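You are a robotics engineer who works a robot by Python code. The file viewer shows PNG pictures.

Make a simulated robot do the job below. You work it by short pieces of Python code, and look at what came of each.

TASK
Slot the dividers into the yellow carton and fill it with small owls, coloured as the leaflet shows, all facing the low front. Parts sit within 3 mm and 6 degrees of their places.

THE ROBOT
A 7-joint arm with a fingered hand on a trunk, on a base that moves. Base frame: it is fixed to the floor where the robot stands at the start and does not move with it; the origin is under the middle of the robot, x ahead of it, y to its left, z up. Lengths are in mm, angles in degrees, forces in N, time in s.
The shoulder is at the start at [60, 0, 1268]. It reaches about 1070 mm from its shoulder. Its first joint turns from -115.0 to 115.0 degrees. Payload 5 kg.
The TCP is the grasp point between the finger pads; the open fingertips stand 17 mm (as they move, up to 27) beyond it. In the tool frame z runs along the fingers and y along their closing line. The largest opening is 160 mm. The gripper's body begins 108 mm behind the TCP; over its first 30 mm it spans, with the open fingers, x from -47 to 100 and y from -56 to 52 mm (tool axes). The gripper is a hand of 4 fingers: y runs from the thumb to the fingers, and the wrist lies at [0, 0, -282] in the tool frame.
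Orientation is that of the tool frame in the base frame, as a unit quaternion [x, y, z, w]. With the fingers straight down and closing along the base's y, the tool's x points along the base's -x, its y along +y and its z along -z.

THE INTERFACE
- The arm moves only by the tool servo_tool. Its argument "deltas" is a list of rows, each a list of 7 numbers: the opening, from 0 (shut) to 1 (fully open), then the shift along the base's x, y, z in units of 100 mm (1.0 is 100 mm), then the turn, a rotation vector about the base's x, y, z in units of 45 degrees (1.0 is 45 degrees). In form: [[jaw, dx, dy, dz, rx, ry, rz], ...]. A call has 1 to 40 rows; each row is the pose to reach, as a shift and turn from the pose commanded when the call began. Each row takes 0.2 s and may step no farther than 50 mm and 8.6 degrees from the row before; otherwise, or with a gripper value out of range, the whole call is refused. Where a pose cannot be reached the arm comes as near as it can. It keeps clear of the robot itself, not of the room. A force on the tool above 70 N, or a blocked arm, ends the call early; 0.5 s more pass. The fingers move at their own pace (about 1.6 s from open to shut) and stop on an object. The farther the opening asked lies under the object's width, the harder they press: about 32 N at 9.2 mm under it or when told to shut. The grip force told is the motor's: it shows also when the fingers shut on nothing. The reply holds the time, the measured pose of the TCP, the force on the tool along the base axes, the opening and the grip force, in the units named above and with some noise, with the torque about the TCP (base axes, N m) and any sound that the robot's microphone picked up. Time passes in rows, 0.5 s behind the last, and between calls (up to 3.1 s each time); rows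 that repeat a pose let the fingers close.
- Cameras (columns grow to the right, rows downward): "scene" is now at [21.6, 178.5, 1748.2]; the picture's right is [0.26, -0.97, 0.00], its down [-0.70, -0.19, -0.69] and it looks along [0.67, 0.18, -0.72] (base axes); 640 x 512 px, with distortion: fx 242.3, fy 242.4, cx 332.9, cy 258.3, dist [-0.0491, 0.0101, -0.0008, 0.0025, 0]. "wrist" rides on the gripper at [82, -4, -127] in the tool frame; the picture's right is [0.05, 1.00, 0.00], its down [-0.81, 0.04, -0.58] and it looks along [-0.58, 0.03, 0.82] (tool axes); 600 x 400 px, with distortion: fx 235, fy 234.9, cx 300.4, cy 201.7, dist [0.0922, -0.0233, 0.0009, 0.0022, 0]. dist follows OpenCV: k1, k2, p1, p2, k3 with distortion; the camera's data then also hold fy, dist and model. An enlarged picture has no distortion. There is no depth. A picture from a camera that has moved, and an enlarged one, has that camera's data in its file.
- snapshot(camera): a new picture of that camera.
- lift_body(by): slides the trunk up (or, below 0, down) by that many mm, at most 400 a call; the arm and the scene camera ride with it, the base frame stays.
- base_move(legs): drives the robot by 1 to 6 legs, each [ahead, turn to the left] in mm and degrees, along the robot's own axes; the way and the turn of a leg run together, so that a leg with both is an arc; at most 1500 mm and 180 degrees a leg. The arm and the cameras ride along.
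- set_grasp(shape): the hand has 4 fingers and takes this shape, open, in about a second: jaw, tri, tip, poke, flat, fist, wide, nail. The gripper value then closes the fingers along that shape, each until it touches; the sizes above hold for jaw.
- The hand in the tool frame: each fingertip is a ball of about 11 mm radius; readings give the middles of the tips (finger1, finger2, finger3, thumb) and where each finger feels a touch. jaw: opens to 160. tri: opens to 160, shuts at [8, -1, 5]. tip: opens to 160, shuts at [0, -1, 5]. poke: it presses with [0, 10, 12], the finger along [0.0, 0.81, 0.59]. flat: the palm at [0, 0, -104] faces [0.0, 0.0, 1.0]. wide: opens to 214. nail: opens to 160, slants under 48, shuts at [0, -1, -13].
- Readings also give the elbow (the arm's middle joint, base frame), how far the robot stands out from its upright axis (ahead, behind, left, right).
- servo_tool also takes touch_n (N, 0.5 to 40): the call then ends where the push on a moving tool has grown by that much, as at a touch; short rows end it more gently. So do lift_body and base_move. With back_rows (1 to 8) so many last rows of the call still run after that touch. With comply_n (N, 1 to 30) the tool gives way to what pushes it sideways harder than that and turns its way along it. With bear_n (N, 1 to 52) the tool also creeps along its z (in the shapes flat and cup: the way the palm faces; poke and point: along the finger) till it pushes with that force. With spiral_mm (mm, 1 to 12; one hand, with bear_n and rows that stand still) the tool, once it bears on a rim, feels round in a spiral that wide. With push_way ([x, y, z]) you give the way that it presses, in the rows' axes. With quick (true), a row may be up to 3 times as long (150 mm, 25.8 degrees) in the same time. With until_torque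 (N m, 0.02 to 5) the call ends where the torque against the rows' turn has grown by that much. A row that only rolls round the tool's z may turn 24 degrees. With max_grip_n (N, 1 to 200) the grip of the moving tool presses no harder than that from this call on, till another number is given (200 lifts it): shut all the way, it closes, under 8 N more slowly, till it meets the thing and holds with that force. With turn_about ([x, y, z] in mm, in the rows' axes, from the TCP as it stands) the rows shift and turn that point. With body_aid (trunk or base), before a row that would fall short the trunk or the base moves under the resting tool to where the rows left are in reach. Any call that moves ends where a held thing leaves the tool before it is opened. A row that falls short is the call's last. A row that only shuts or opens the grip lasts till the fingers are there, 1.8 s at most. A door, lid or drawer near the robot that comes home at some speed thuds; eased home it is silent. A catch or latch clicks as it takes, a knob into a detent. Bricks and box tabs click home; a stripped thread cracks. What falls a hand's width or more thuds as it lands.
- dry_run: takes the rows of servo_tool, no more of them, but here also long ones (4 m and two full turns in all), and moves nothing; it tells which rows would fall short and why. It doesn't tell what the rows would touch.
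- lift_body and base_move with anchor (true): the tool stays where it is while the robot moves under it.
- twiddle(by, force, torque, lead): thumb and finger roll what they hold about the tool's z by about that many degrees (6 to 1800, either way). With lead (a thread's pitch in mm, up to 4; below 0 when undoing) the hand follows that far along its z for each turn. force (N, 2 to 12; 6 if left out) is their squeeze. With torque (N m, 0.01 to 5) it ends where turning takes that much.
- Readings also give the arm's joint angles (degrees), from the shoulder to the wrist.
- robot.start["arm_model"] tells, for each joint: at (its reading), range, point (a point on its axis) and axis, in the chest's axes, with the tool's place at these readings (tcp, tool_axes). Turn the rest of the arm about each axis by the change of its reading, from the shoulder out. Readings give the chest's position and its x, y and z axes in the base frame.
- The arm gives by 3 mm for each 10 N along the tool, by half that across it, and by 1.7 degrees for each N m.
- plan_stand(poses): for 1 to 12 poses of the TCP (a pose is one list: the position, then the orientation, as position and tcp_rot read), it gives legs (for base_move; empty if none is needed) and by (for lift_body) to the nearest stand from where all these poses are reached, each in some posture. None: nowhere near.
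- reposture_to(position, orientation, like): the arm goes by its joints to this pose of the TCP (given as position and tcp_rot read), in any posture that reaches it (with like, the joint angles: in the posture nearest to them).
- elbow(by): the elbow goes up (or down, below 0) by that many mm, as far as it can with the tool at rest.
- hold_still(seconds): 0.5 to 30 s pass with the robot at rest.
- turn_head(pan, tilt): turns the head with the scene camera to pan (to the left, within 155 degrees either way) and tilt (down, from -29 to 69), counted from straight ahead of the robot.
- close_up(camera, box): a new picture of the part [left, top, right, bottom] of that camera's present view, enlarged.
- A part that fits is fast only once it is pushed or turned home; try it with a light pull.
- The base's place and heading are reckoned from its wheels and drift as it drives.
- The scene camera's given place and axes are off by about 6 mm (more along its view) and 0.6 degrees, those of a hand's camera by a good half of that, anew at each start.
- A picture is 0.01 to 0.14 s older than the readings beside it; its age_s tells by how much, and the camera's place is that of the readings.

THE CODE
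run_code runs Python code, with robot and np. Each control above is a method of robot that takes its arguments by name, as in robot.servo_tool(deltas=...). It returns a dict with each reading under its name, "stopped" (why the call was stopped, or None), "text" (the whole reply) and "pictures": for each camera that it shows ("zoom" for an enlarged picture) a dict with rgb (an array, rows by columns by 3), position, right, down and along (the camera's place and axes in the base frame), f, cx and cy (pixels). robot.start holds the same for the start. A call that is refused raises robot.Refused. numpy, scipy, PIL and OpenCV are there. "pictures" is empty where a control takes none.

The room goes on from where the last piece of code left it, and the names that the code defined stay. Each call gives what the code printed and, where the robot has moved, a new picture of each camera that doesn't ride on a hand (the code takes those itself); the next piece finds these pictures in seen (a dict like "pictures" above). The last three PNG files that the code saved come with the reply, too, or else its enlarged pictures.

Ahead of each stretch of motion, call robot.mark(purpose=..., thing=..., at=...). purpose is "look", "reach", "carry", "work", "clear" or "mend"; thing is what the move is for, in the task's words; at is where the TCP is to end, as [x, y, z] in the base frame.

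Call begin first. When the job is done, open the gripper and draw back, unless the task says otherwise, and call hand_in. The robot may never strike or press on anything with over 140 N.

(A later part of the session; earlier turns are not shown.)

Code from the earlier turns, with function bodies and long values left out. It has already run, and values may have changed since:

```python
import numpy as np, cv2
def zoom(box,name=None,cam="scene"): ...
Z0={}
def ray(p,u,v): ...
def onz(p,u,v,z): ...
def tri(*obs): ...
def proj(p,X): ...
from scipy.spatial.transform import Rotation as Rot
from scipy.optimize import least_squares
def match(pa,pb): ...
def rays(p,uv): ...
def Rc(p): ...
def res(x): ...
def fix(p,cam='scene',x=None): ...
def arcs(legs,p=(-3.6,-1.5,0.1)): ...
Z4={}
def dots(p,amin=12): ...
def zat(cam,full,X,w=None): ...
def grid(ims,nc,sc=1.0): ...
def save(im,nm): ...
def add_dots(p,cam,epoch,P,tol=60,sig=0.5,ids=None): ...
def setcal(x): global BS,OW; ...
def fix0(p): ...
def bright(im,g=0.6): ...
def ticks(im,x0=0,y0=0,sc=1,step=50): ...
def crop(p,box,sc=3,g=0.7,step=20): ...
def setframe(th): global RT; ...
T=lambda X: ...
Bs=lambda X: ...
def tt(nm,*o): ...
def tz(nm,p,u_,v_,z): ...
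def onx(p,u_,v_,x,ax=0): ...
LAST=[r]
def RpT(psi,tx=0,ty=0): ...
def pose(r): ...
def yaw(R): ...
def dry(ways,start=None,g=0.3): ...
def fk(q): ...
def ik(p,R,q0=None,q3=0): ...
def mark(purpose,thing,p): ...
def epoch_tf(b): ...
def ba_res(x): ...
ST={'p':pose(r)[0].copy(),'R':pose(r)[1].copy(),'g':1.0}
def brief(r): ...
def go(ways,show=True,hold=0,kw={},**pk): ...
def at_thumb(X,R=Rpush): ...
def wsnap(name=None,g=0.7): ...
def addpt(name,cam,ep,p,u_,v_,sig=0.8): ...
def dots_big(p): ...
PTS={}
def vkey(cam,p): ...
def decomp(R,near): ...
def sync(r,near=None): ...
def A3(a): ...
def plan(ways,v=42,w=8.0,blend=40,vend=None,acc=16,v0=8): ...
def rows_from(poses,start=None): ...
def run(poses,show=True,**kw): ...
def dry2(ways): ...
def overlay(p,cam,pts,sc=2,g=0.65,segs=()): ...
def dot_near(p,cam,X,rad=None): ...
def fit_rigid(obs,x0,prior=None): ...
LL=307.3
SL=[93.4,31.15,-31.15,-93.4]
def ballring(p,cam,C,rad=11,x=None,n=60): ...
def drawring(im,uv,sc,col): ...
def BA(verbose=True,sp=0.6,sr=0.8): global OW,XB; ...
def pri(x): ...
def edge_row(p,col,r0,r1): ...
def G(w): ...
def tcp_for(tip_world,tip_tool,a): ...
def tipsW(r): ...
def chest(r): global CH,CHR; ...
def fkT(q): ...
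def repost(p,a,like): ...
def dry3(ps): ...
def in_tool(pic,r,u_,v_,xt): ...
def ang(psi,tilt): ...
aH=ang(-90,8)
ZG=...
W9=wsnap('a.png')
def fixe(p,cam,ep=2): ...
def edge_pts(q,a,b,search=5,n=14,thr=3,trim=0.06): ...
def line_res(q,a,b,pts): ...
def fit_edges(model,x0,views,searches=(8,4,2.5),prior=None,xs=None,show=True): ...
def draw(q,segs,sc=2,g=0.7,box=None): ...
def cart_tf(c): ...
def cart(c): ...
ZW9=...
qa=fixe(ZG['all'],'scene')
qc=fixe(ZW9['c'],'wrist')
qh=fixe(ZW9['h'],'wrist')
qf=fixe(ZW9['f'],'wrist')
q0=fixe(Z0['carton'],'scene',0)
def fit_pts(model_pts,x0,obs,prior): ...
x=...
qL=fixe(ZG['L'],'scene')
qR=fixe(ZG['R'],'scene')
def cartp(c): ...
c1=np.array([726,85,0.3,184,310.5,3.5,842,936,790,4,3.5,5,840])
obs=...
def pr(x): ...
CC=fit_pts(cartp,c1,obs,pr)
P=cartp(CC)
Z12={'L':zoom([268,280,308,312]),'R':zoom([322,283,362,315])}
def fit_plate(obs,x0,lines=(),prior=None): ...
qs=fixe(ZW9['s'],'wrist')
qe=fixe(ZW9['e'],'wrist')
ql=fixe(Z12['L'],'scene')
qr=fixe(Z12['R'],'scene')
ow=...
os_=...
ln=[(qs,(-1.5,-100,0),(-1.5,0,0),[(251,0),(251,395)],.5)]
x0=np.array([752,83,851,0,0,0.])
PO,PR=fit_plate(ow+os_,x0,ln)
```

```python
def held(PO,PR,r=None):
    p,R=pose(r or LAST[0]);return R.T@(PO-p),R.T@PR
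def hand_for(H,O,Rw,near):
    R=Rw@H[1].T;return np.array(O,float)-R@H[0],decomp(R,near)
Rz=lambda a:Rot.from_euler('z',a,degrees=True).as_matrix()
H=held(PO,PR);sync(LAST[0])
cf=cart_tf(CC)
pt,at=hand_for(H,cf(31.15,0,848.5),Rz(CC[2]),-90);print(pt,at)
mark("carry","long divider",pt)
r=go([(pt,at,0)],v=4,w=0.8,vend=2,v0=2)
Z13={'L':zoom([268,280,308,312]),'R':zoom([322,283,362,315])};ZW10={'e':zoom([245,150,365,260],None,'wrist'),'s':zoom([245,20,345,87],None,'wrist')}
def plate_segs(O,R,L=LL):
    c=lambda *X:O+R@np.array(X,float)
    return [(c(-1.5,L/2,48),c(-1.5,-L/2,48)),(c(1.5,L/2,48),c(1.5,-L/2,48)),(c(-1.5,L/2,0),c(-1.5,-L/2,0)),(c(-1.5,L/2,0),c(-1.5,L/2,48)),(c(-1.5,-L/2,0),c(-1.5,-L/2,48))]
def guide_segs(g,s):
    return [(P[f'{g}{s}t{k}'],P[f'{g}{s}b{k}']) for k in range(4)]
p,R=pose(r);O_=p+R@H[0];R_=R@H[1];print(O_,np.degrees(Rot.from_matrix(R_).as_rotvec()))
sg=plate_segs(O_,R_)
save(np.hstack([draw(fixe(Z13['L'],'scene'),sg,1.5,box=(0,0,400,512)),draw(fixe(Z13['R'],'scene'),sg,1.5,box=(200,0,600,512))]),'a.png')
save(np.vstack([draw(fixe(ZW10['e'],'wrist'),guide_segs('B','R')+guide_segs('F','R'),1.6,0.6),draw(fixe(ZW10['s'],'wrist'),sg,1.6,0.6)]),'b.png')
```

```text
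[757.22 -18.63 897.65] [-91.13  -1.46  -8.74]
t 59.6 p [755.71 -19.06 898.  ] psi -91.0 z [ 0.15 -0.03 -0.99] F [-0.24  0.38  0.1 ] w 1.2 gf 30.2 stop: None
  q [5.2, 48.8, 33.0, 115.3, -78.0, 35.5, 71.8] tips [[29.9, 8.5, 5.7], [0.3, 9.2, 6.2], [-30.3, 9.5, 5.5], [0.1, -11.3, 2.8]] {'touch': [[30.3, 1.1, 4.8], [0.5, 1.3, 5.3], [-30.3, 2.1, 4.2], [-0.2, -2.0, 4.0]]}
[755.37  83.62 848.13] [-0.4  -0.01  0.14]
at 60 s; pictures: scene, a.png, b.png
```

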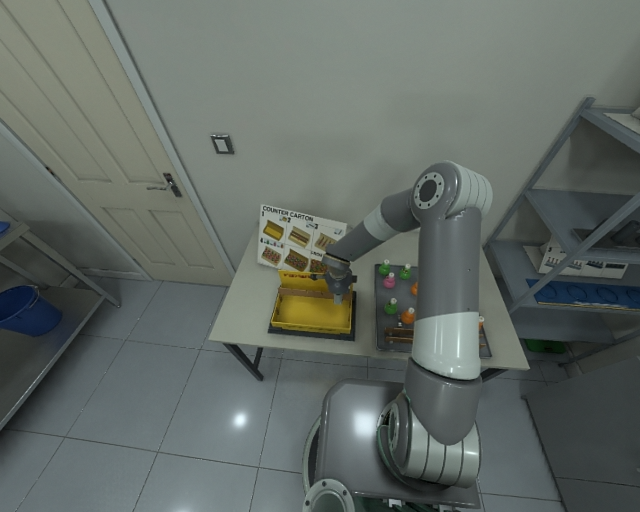

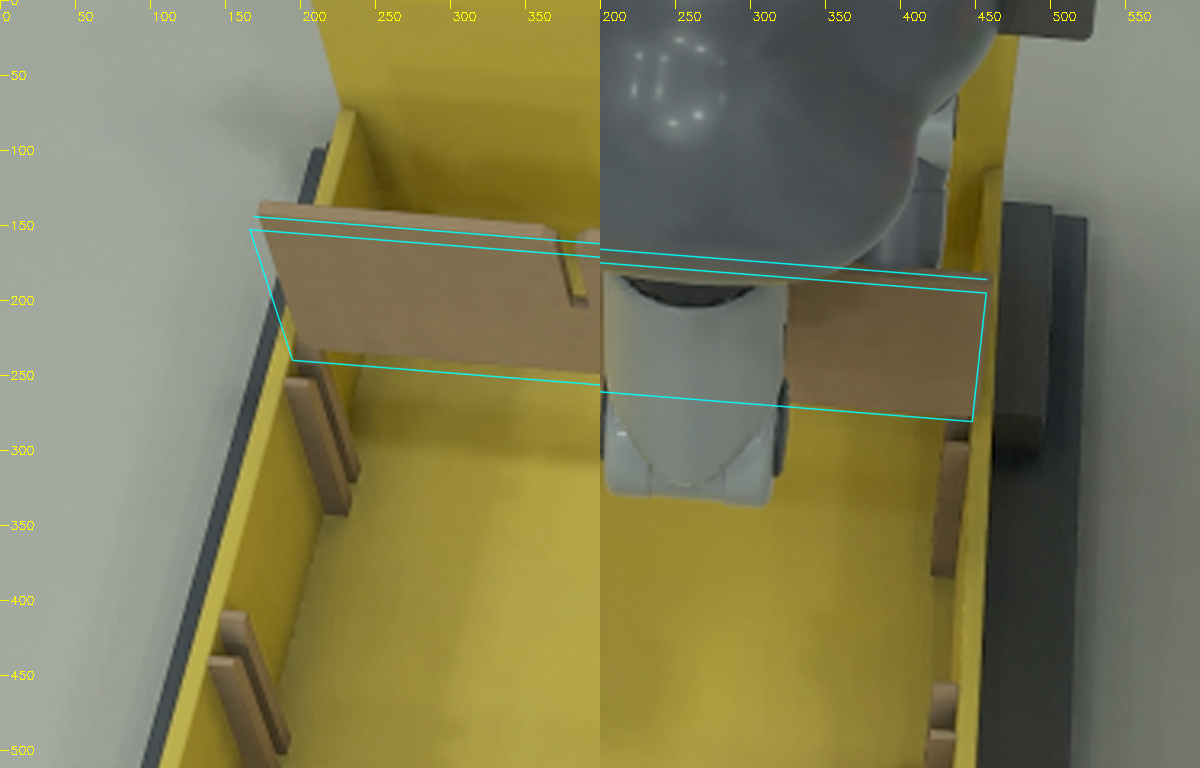

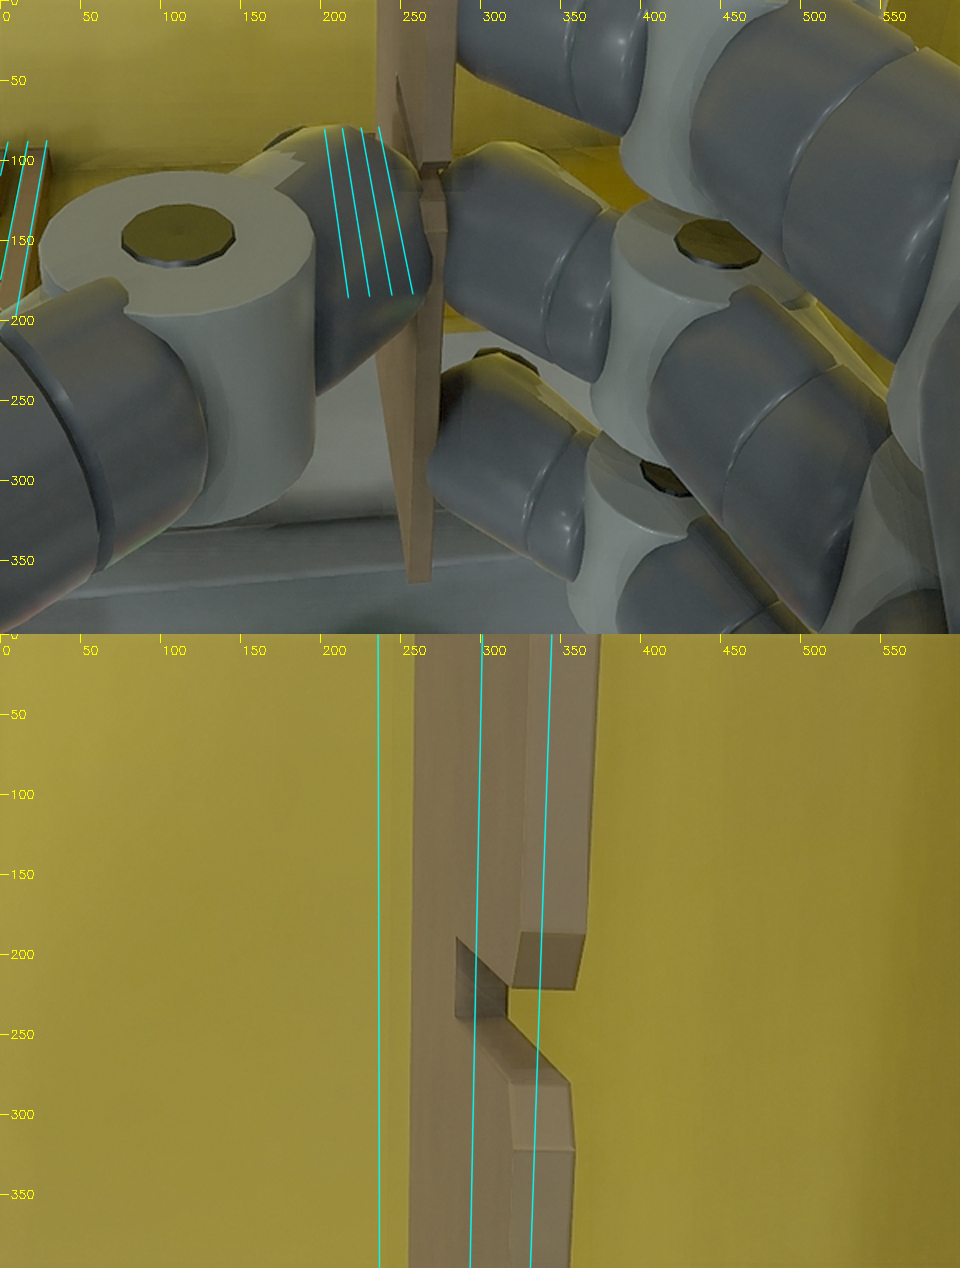

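```python
r=LAST[0]
for k in range(4):
    rr=robot.snapshot(camera='wrist');pw=rr['pictures']['wrist']
    print({k:v for k,v in rr.items() if k in('position','tcp_rot','clock')},pw['position'],pw['along']*1000)
p,R=pose(r);print(r['position'],r['tcp_rot']);print(R.T@(T(pw['position'])-p), (R.T@RT.T@Rc(pw))*1000)
print(ZW10['s']['position'],ZW10['e']['position'],W9['position'],ZW9['s']['position'],ZW9['e']['position'])
qs=fixe(ZW10['s'],'wrist');qe=fixe(ZW10['e'],'wrist');ql=fixe(Z13['L'],'scene');qr=fixe(Z13['R'],'scene')
ow=[(qs,(-1.5,SL[2]+4.4,48),(325.5,186),.5),(qs,(1.5,SL[2]+4.4,48),(365.5,187.5),.5),(qs,(-1.5,SL[2]-4.4,48),(320,322),.5),(qs,(1.5,SL[2]-4.4,48),(359.5,323),.5),(qs,(-1.5,SL[2]+1.9,23.7),(285,190),.5),(qs,(-1.5,SL[2]-1.9,23.7),(284.5,239),.5),(qe,(-1.5,-LL/2,48),(255,363.5),.7),(qe,(1.5,-LL/2,48),(269,363.5),.7)]
os_=[(ql,(1.5,LL/2,48),(174,134),.5),(ql,(-1.5,LL/2,48),(172,143),.5),(ql,(-1.5,SL[0],23.7),(386,204),.5),(ql,(-1.5,LL/2-2.5,0),(202,231),.5),(qr,(-1.5,-LL/2,48),(458,192),.4),(qr,(-1.5,-LL/2+2.5,0),(441,279),.4)]
ln=[(qs,(-1.5,-100,0),(-1.5,0,0),[(259,0),(255,395)],.5)]
fit_plate(ow,x0,ln);fit_plate(os_,x0)
PO,PR=fit_plate(ow+os_,x0,ln)
for X in [(0,LL/2,0),(0,-LL/2,0)]: print(X,PO+PR@X)
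```

```text
{} [ 594.3  436.4 1020.8] [ 433.7 -442.1 -785.1]
{} [ 594.3  436.4 1020.8] [ 433.7 -442.1 -785.1]
{} [ 594.3  436.4 1020.8] [ 433.7 -442.1 -785.1]
{} [ 594.3  436.4 1020.8] [ 433.7 -442.1 -785.1]
[656.5, 374.8, 898.0] [0.498, 0.863, 0.059, 0.051]
[  80.77   -3.8  -127.3 ] [[  52.68 -815.62 -576.19]
 [ 998.61   42.52   31.12]
 [  -0.88 -577.03  816.72]]
[ 594.3  436.4 1020.8] [ 594.3  436.4 1020.8] [ 591.4  430.  1021.8] [ 591.4  430.  1021.8] [ 591.4  430.  1021.8]
res [-0.3 -0.1  0.3 -0.1  0.1  0.1 -0.   0.   0.  -0.3 -0.2  0.5 -0.   0.4  0.  -0.4 -0.1 -0.1]
origin [757.49  82.3  850.1 ] rot deg [-0.24 -0.27 -0.19]
res [-0.2 -0.2 -0.4 -0.4 -0.3  0.6  0.9  0.2  0.9  0.2 -1.  -0.4]
origin [758.4   83.63 846.13] rot deg [0.94 0.55 0.45]
res [-0.5 -0.2  0.  -0.2 -0.  -0.1 -0.2 -0.2 -0.3 -0.5 -0.6  0.3  0.5 -0.1  0.5 -0.9  0.  -0.7 -0.2 -0.8  0.5 -0.4  2.8 -1.   1.8 -1.1  1.2 -2.1  0.4  0.2]
origin [757.36  82.33 850.03] rot deg [-0.21 -0.19 -0.1 ]
(0, 153.65, 0) [757.62 235.98 849.48]
(0, -153.65, 0) [757.1  -71.32 850.59]
at 60 s; pictures: none, as the robot has not moved
```

```python
def nudge(dp=(0,0,0),dr=(0,0,0)):
    "commanded pose shifted and turned (degrees, table axes) about the TCP"
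    R=Rot.from_rotvec(np.radians(dr)).as_matrix()@ST['R'];return ST['p']+np.array(dp,float),decomp(R,ST['a'][0])
p1,a1_=nudge((0.1,0.6,-3),(0.1,0,0.2))
mark("work","long divider",p1+[0,0,-59])
r=go([(p1,a1_,0),(p1+[0,0,-59],a1_,0)],v=5,blend=2,vend=3,v0=3,kw=dict(touch_n=4))
Z14=zoom([258,262,368,350],'a.png');W10=wsnap('b.png')
```

```text
t 62.8 p [757.94 -19.83 839.9 ] psi -90.9 z [ 0.15 -0.03 -0.99] F [0.26 1.01 2.2 ] w 1.7 gf 30.0 stop: stopped in row 13: the force on the tool changed by as much as was asked; the commanded pose now lies on the row's line, as far along as the tool got
  q [1.6, 55.4, 28.1, 112.6, -85.3, 31.4, 80.1] tips [[29.9, 8.5, 5.7], [0.3, 9.2, 6.2], [-30.3, 9.5, 5.5], [0.1, -11.3, 2.8]] {'touch': [[30.1, 1.0, 4.6], [0.8, 1.1, 4.8], [-30.0, 2.2, 4.3], [-0.3, -0.9, 3.4]]}
at 63 s; pictures: scene, a.png, b.png
```

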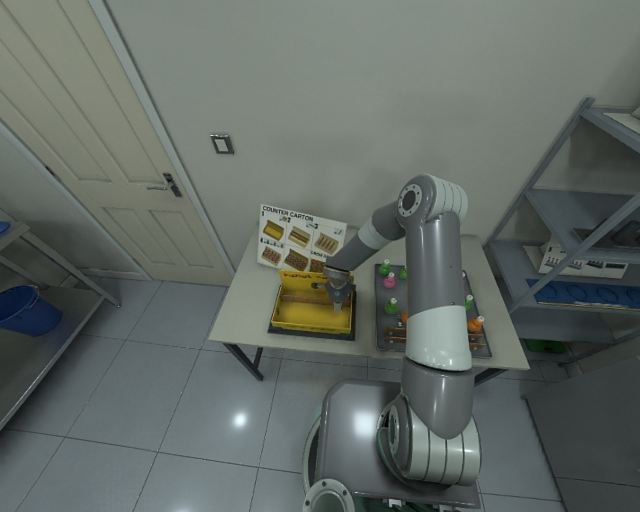

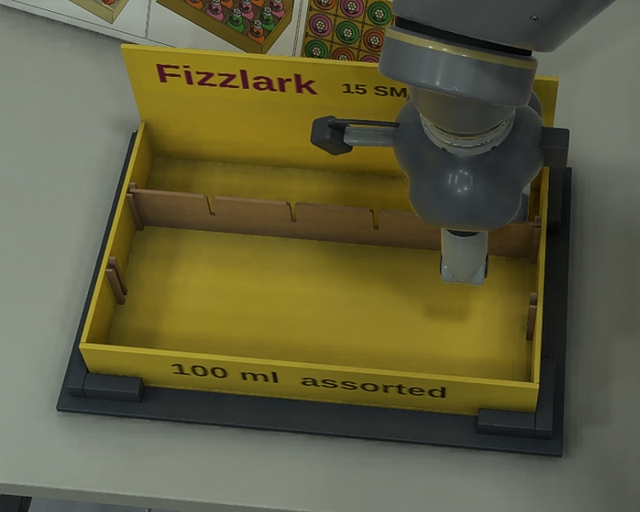

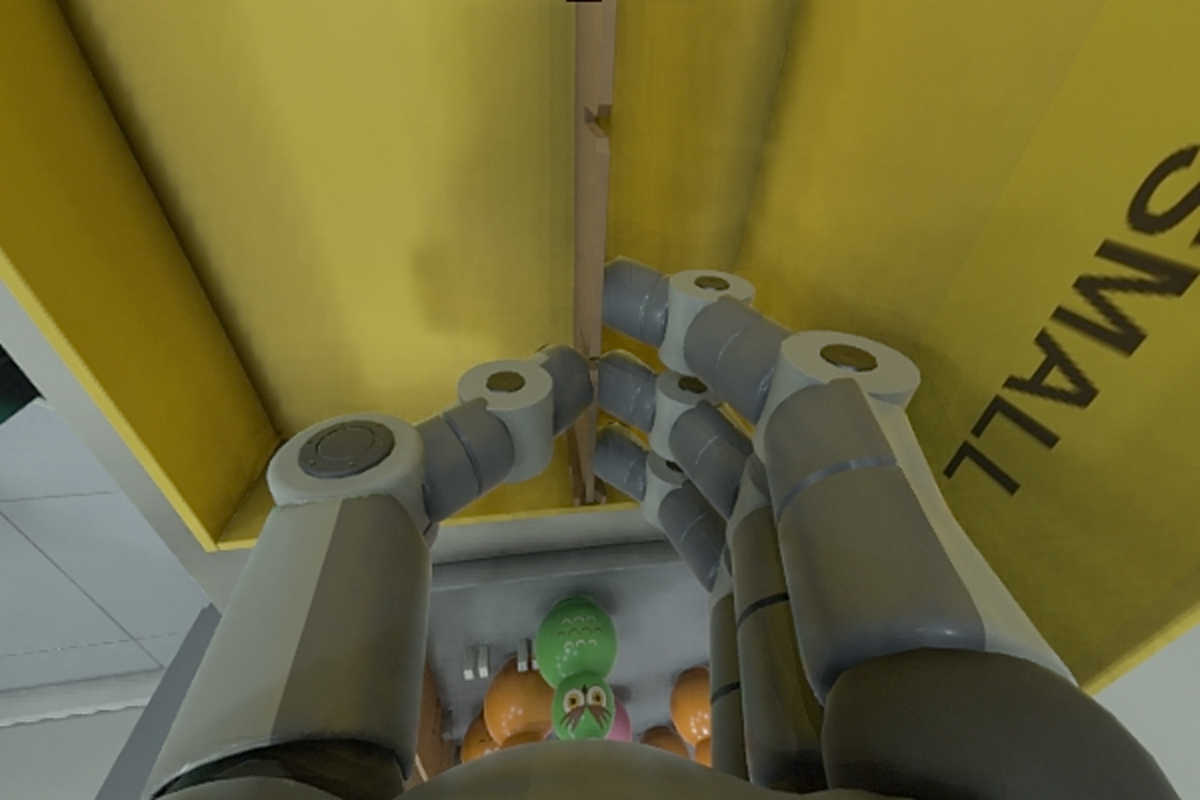

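```python
Z15={'L':zoom([268,283,308,315]),'R':zoom([322,288,362,320])}
sg=plate_segs(cf(31.15,0,CC[8]),Rz(CC[2]))
save(np.hstack([draw(fixe(Z15['L'],'scene'),sg,1.5,box=(0,0,400,512)),draw(fixe(Z15['R'],'scene'),sg,1.5,box=(200,0,600,512))]),'a.png')
save(np.hstack([crop(Z15['L'],(100,100,400,400),2,0.8,50),crop(Z15['R'],(250,100,550,400),2,0.8,50)]),'b.png')
save(crop(zoom([255,205,345,265],None,'wrist'),(0,0,600,400),1.6,0.6),'c.png')
```

```text
at 63 s; pictures: a.png, b.png, c.png
```

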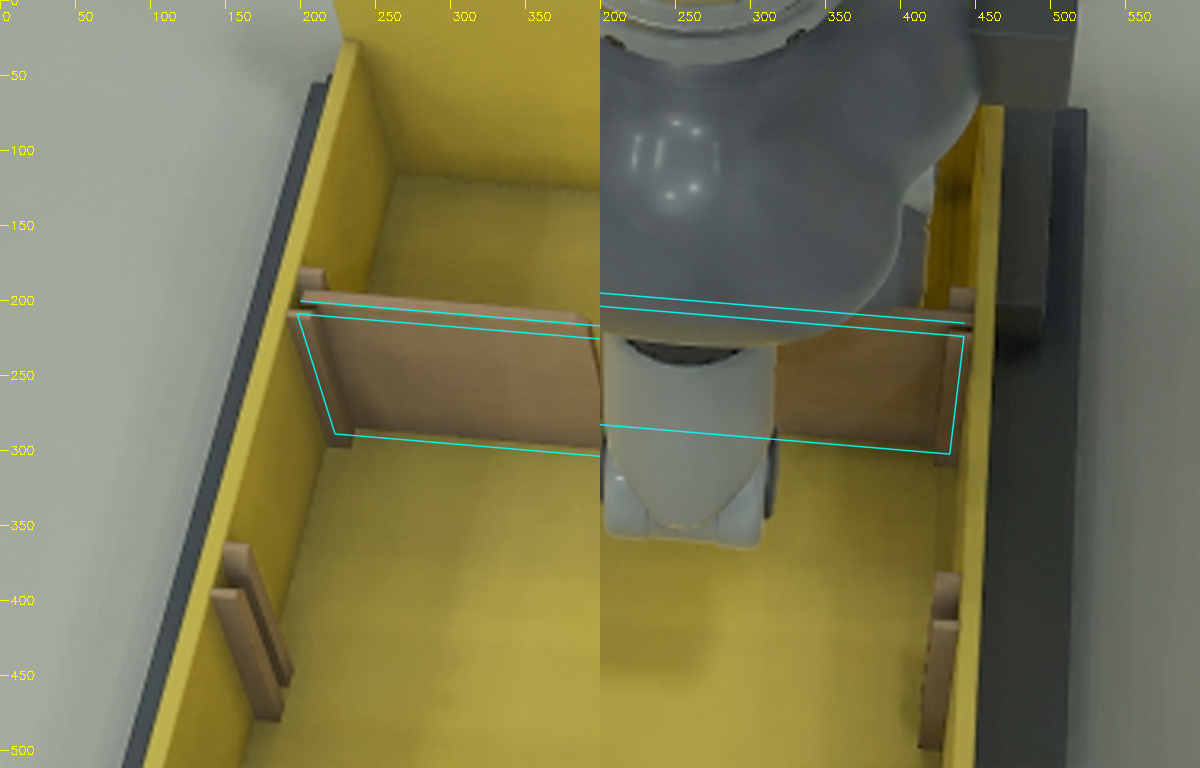

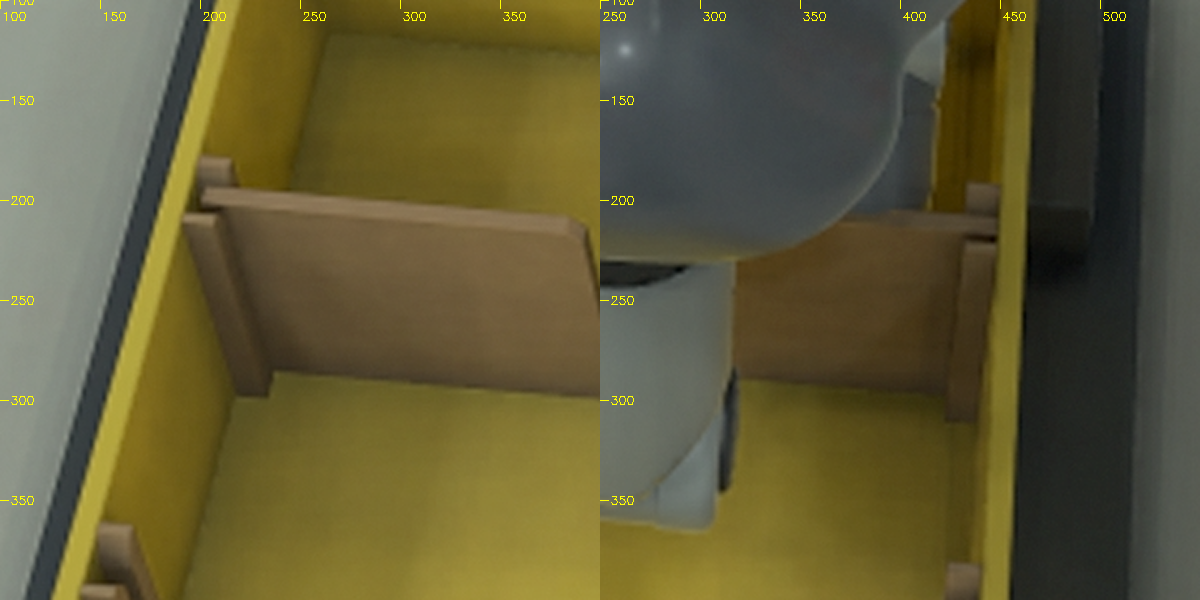

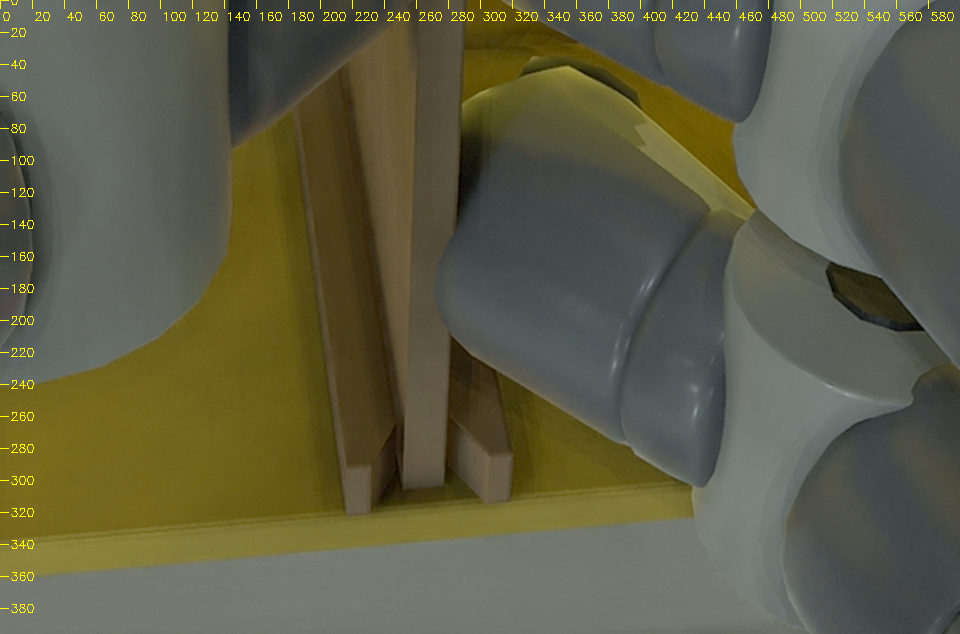

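```python
PH=50
aL2=ang(-90,30)
def thumb_tool(w): return np.array([0,-13-w/2,3.3])
hv=tcp_for([591,-404.7,845],thumb_tool(8),aL2);print(hv)
p0_=ST['p'].copy();a0_=ST['a'].copy()
ps0=[(p0_,ST['R'],G(10),a0_)]*2;ST['g']=G(10)
w=[(p0_+[-3,0,45],a0_,G(10),16),([725,-70,925],ang(-90,10),G(10)),([660,-330,915],ang(-90,18),G(8)),(hv+[-6,0,25],aL2,G(8)),(hv,aL2,G(8),12)]
ps=plan(w,v=40,w=6,blend=50)
if dry3(ps0+ps):
    mark("clear","long divider",p0_+[-3,0,45])
    r=run(ps0,show=False,max_grip_n=30)
    mark("reach","long divider",hv)
    r=run(ps)
print(tipsW(r))
W11=wsnap('a.png');Z16=zoom([258,262,368,350],'b.png')
```

```text
[ 604.07 -404.7   856.36]
19 every row is in reach
t 68.5 p [ 602.72 -404.75  855.5 ] psi -89.8 z [ 0.5  -0.   -0.86] F [ 0.46 -0.4  -0.3 ] w 9.8 gf 0.1 stop: None
  q [101.6, 69.6, 46.2, 142.7, -164.5, 36.2, 65.3] tips [[29.2, 14.3, 6.3], [0.6, 15.7, 5.9], [-29.4, 15.2, 6.1], [0.2, -17.5, 4.5]] {}
[[ 618.18 -375.51  857.14]
 [ 619.26 -404.11  858.28]
 [ 618.99 -434.11  857.96]
 [ 589.85 -404.63  842.82]]
at 68 s; pictures: scene, a.png, b.png
```

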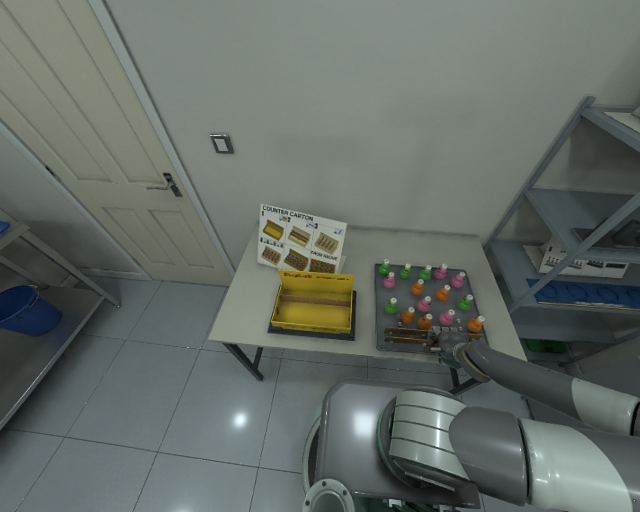

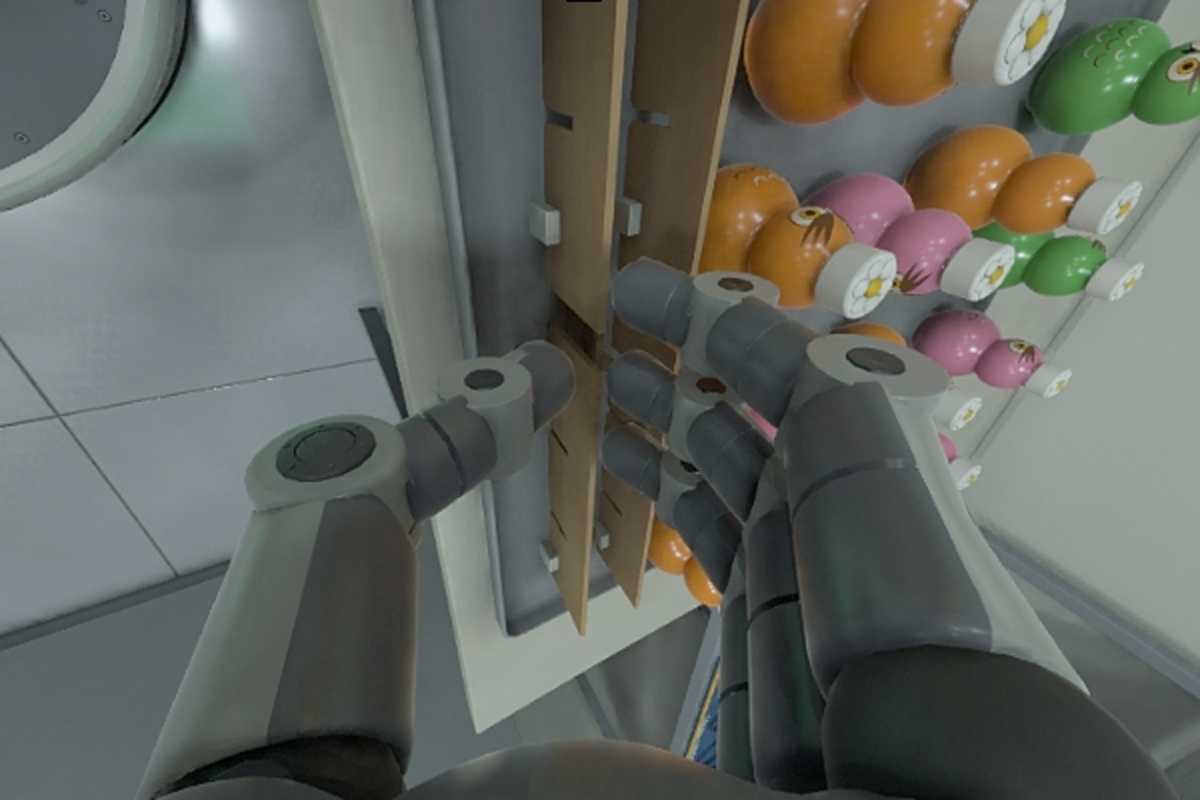

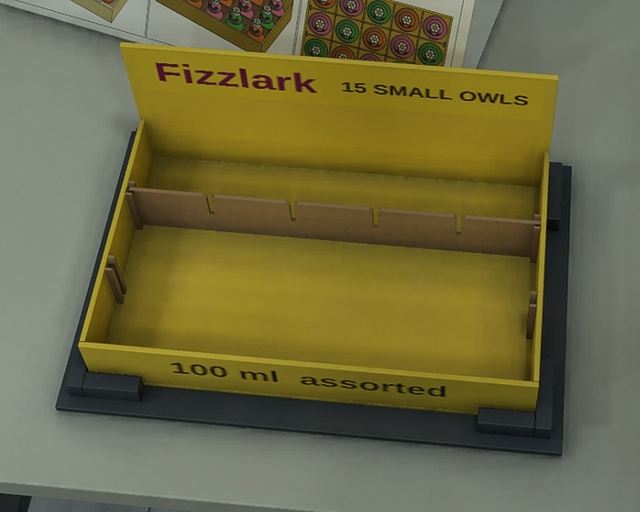

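```python
ZW11={'g':zoom([250,130,340,190],None,'wrist'),'t':zoom([250,10,380,97],None,'wrist')}
ptsT=[T(PTS[k]) for k in('SFL_Rf','SFR_Lf','SBL_Rb','SFR_Rb')]
sg=[(T(PTS['SFL_Rf']),T(PTS['SFL_Rf'])-[0,0,50]),(T(PTS['SFR_Lf']),T(PTS['SFR_Lf'])-[0,0,50]),(T(PTS['SFL_Lb']),T(PTS['SFL_Rf'])+[3,0,0]),(T(PTS['SBL_Lb']),T(PTS['SBL_Rb']))]
save(np.vstack([draw(fixe(ZW11['g'],'wrist'),sg,1.6,0.6),draw(fixe(ZW11['t'],'wrist'),sg,1.6,0.6)]),'a.png')
sync(LAST[0]);ST['g']=G(10)
th=np.array([0.2,-17.5,4.0])
w=[(tcp_for(x,th,aL2),aL2,G(10)) for x in [(596,-404.7,836),(605.5,-404.7,819.5),(607.5,-407,815.2),(607.5,-416,815.2),(607.5,-411.5,815.2)]]
ps=plan(w,v=5,blend=3);dry3(ps)
ps=plan([(w[-1][0],aL2,0),(w[-1][0]+[0,0,50],aL2,0),([670,-300,950],aH,0),([696,75,930],aH,0)],v=36,w=5,blend=30);dry3(ps)
print(np.round(ik(w[-1][0],RpT(*aL2),q0=np.array([50,50,0,135,-30,-40,0.]))[0]))
```

```text
9 every row is in reach
19 every row is in reach
[ 46.  54.   0. 137. -24. -45.  -2.]
at 68 s; pictures: scene, a.png
```

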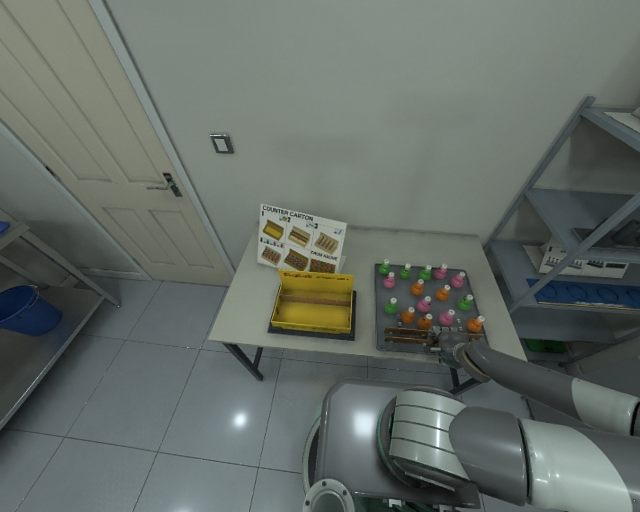

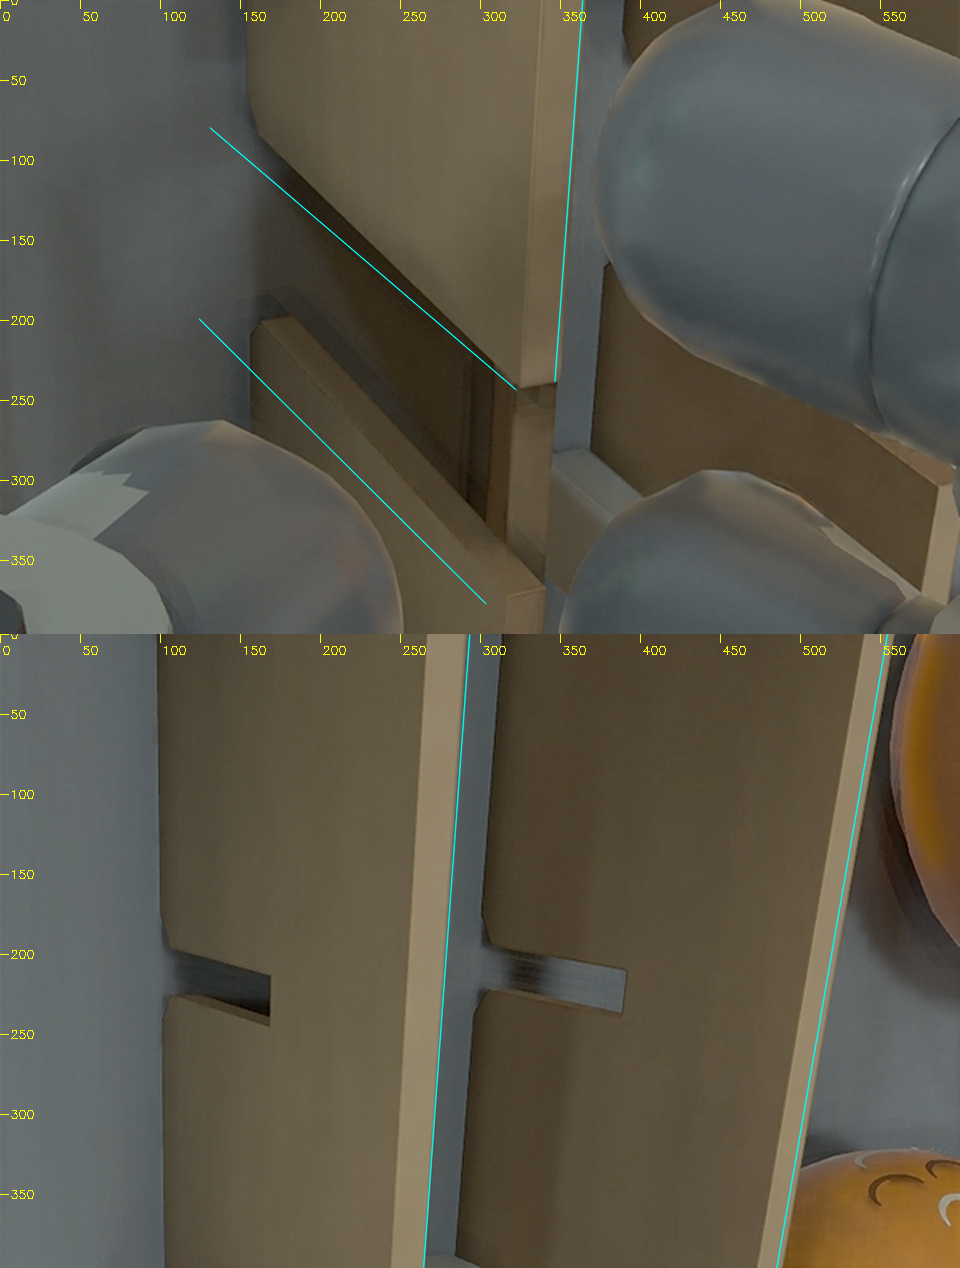

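```python
w=[(tcp_for(x,th,aL2),aL2,G(10)) for x in [(596.5,-404.7,835),(606,-404.7,818.5),(608.2,-407,814.5),(608.2,-416,814.5),(608.5,-412,814.5)]]
ps=plan(w[:2],v=5,blend=3,vend=3)
mark("reach","long divider",w[1][0])
r=run(ps,touch_n=4);print(tipsW(r))
if not r['stopped']:
    mark("work","long divider",w[-1][0])
    r=run(plan(w[2:4],v=2.5,blend=1.5,v0=2,vend=2),touch_n=5);print(tipsW(r))
W12=wsnap('a.png');Z17=zoom([385,300,495,388],'b.png')
```

```text
t 70.1 p [ 618.98 -403.95  831.5 ] psi -90.0 z [ 0.5   0.   -0.87] F [-0.43 -0.91  0.6 ] w 9.8 gf 0.1 stop: None
  q [99.0, 74.7, 45.4, 138.6, -164.0, 38.1, 62.7] tips [[29.2, 14.3, 6.3], [0.6, 15.7, 5.9], [-29.4, 15.2, 6.1], [0.2, -17.5, 4.5]] {}
[[ 634.47 -374.73  833.18]
 [ 635.54 -403.33  834.17]
 [ 635.26 -433.33  833.69]
 [ 606.02 -403.76  818.91]]
t 71.6 p [ 622.06 -415.28  828.4 ] psi -90.0 z [ 0.5   0.   -0.87] F [-1.  -0.1 -0.2] w 9.8 gf 0.1 stop: None
  q [99.1, 74.4, 45.1, 137.0, -162.7, 35.9, 62.2] tips [[29.2, 14.3, 6.3], [0.6, 15.7, 5.9], [-29.4, 15.2, 6.1], [0.2, -17.5, 4.5]] {}
[[ 637.54 -386.06  830.13]
 [ 638.62 -414.66  831.09]
 [ 638.35 -444.66  830.59]
 [ 609.12 -415.08  815.79]]
at 72 s; pictures: scene, a.png, b.png
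```

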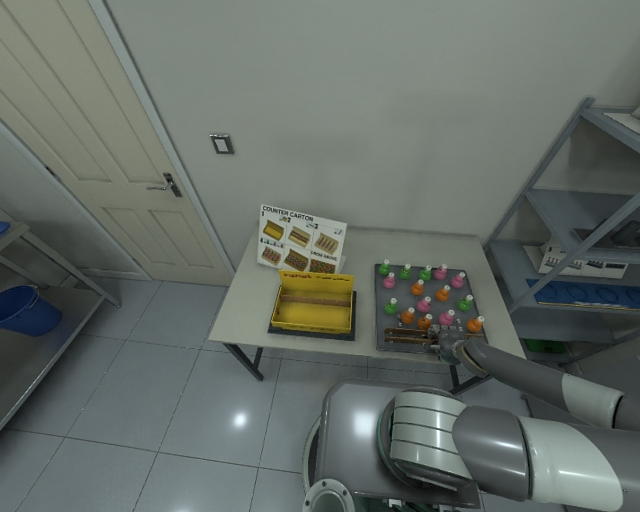

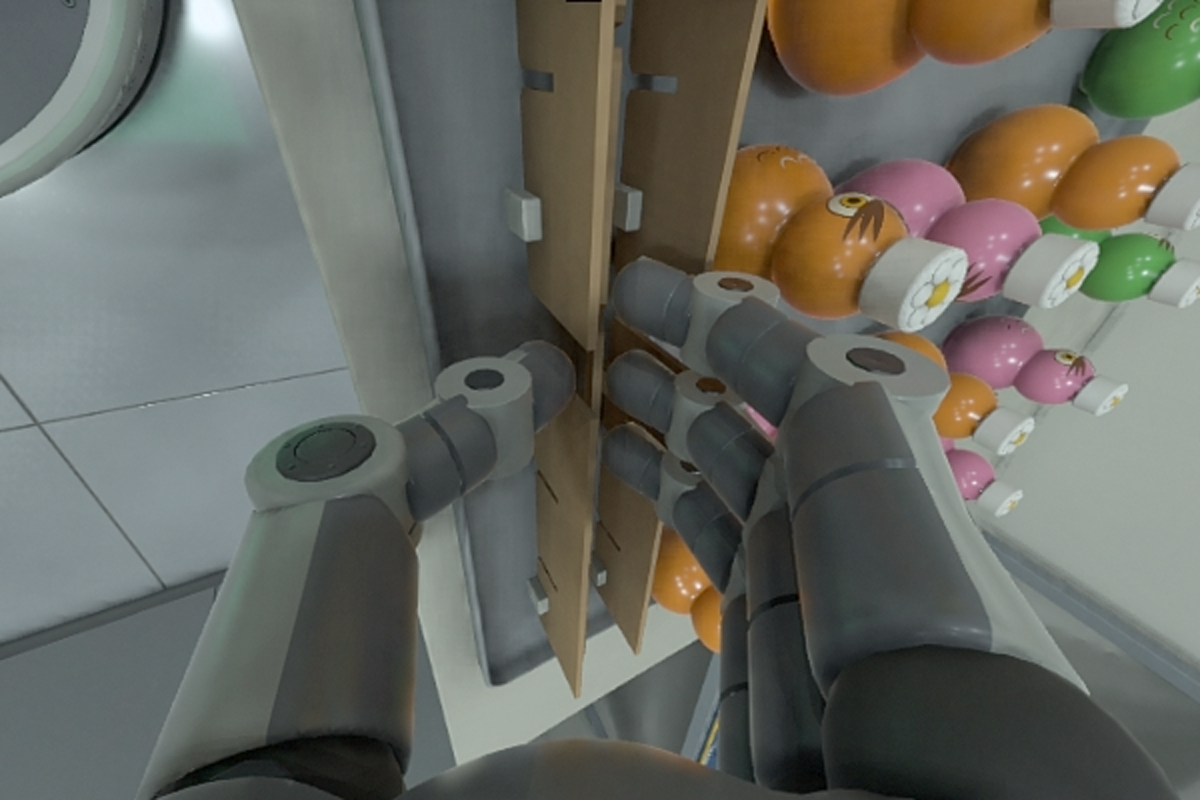

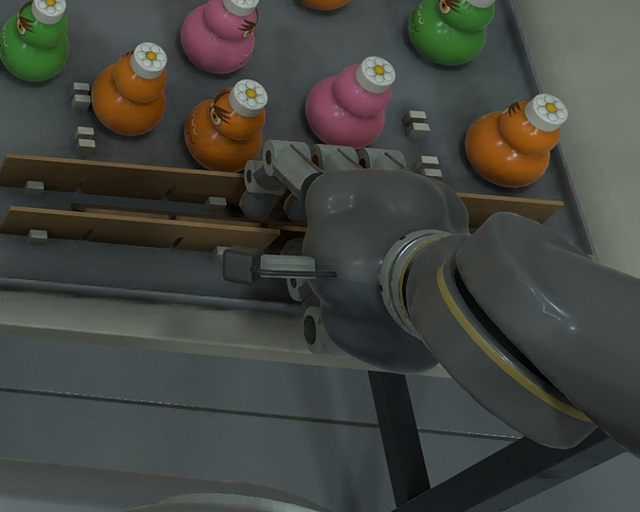

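```python
q=fixe(zoom([250,160,340,220],None,'wrist'),'wrist');save(crop(q,(0,0,600,400),1.6,0.6,50),'c.png')
print(onx(fixe(W12,'wrist'),288.5,348,617))
pg=ST['p']+np.array([0.3,4.2,-1.8])
ps=plan([(pg,aL2,G(10))],v=2.5,v0=2,vend=2)+[(pg,RpT(*aL2),0,aL2)]*3
mark("reach","long divider",pg)
r=run(ps,max_grip_n=30);print(tipsW(r))
W13=wsnap('a.png')
```

```text
[ 617.   -588.51  838.9 ]
t 73.7 p [ 621.42 -411.51  827.8 ] psi -90.0 z [ 0.5   0.   -0.87] F [-0.29  0.88  1.3 ] w 0.1 gf 30.8 stop: None
  q [99.1, 75.1, 45.0, 137.2, -163.5, 36.8, 62.2] tips [[29.5, 9.7, 6.5], [0.2, 10.0, 6.1], [-31.3, 10.3, 5.8], [-0.1, -9.8, 2.9]] {'mean force': [0.3, 0.38, 0.73], 'touch': [[29.4, 2.5, 4.7], [0.0, 2.2, 5.7], [-29.8, 2.1, 4.9], [0.7, -0.7, 4.1]]}
[[ 633.01 -381.98  827.07]
 [ 633.13 -411.28  827.48]
 [ 633.31 -442.78  827.8 ]
 [ 614.37 -411.6   820.41]]
at 74 s; pictures: scene, c.png, a.png
```

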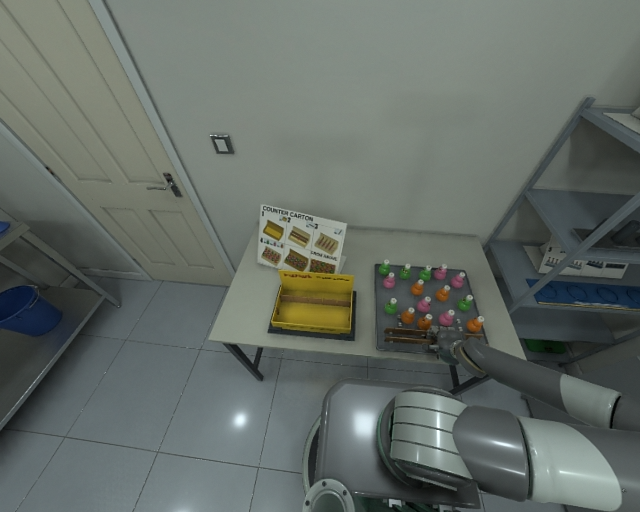

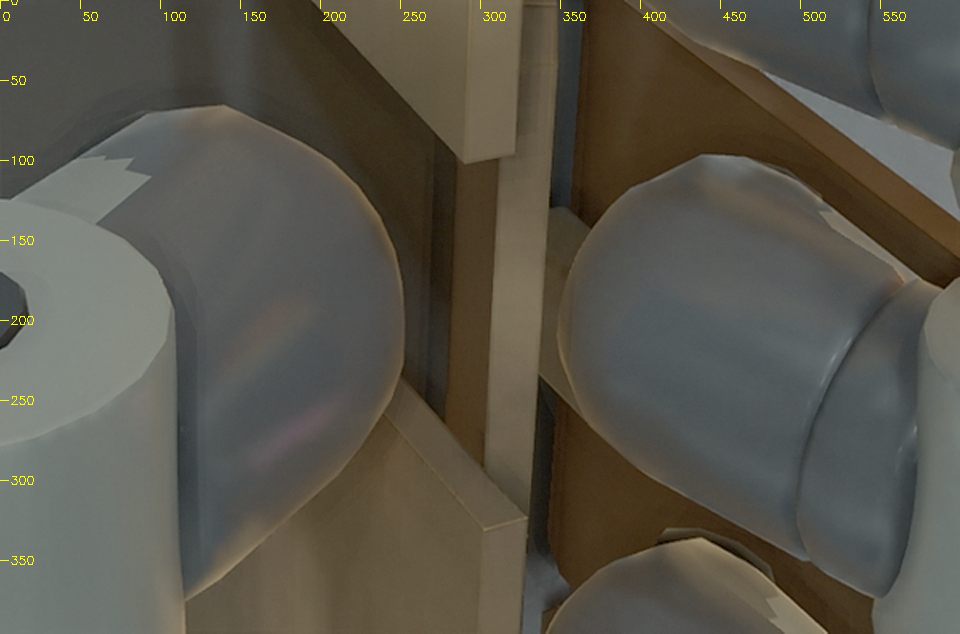

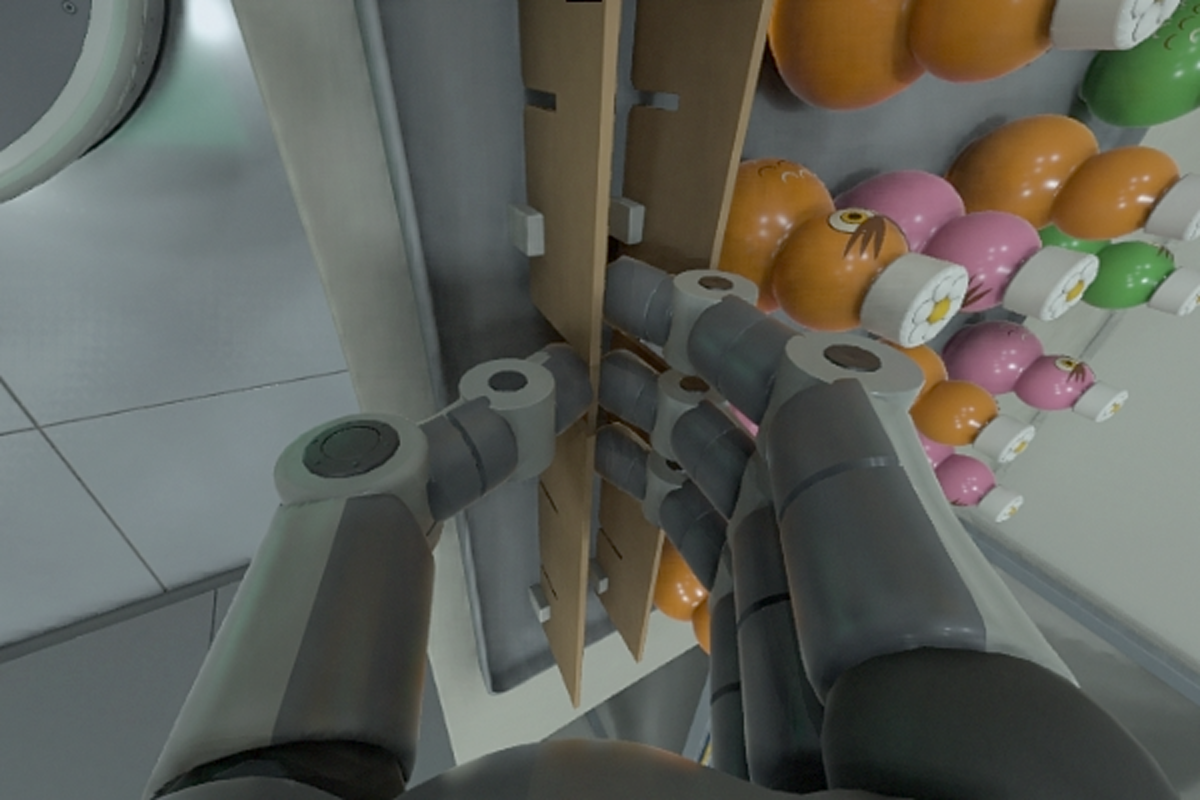

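```python
ST['g']=0
w=[(ST['p']+[1.5,0,4],aL2,0),(ST['p']+[1.5,0,30],aL2,0)]
ps=plan(w,v=7,v0=3,blend=2,vend=5)
if dry3(ps):
    mark("carry","long divider",w[-1][0]);r=run(ps)
W14=wsnap('a.png');Z17=zoom([385,300,495,388],'b.png')
```

```text
5 every row is in reach
t 75.0 p [ 624.11 -412.08  856.9 ] psi -90.0 z [ 0.5   0.   -0.87] F [ 0.57 -0.22 -0.2 ] w 0.1 gf 30.2 stop: None
  q [99.4, 70.2, 47.9, 139.6, -158.7, 35.3, 62.4] tips [[30.0, 8.5, 6.2], [0.2, 10.0, 6.1], [-31.3, 10.3, 5.8], [-0.1, -9.8, 2.9]] {'touch': [[30.0, 2.1, 4.7], [0.8, 1.7, 4.7], [-29.8, 2.1, 5.0], [0.0, -1.3, 3.7]]}
at 75 s; pictures: scene, a.png, b.png
```

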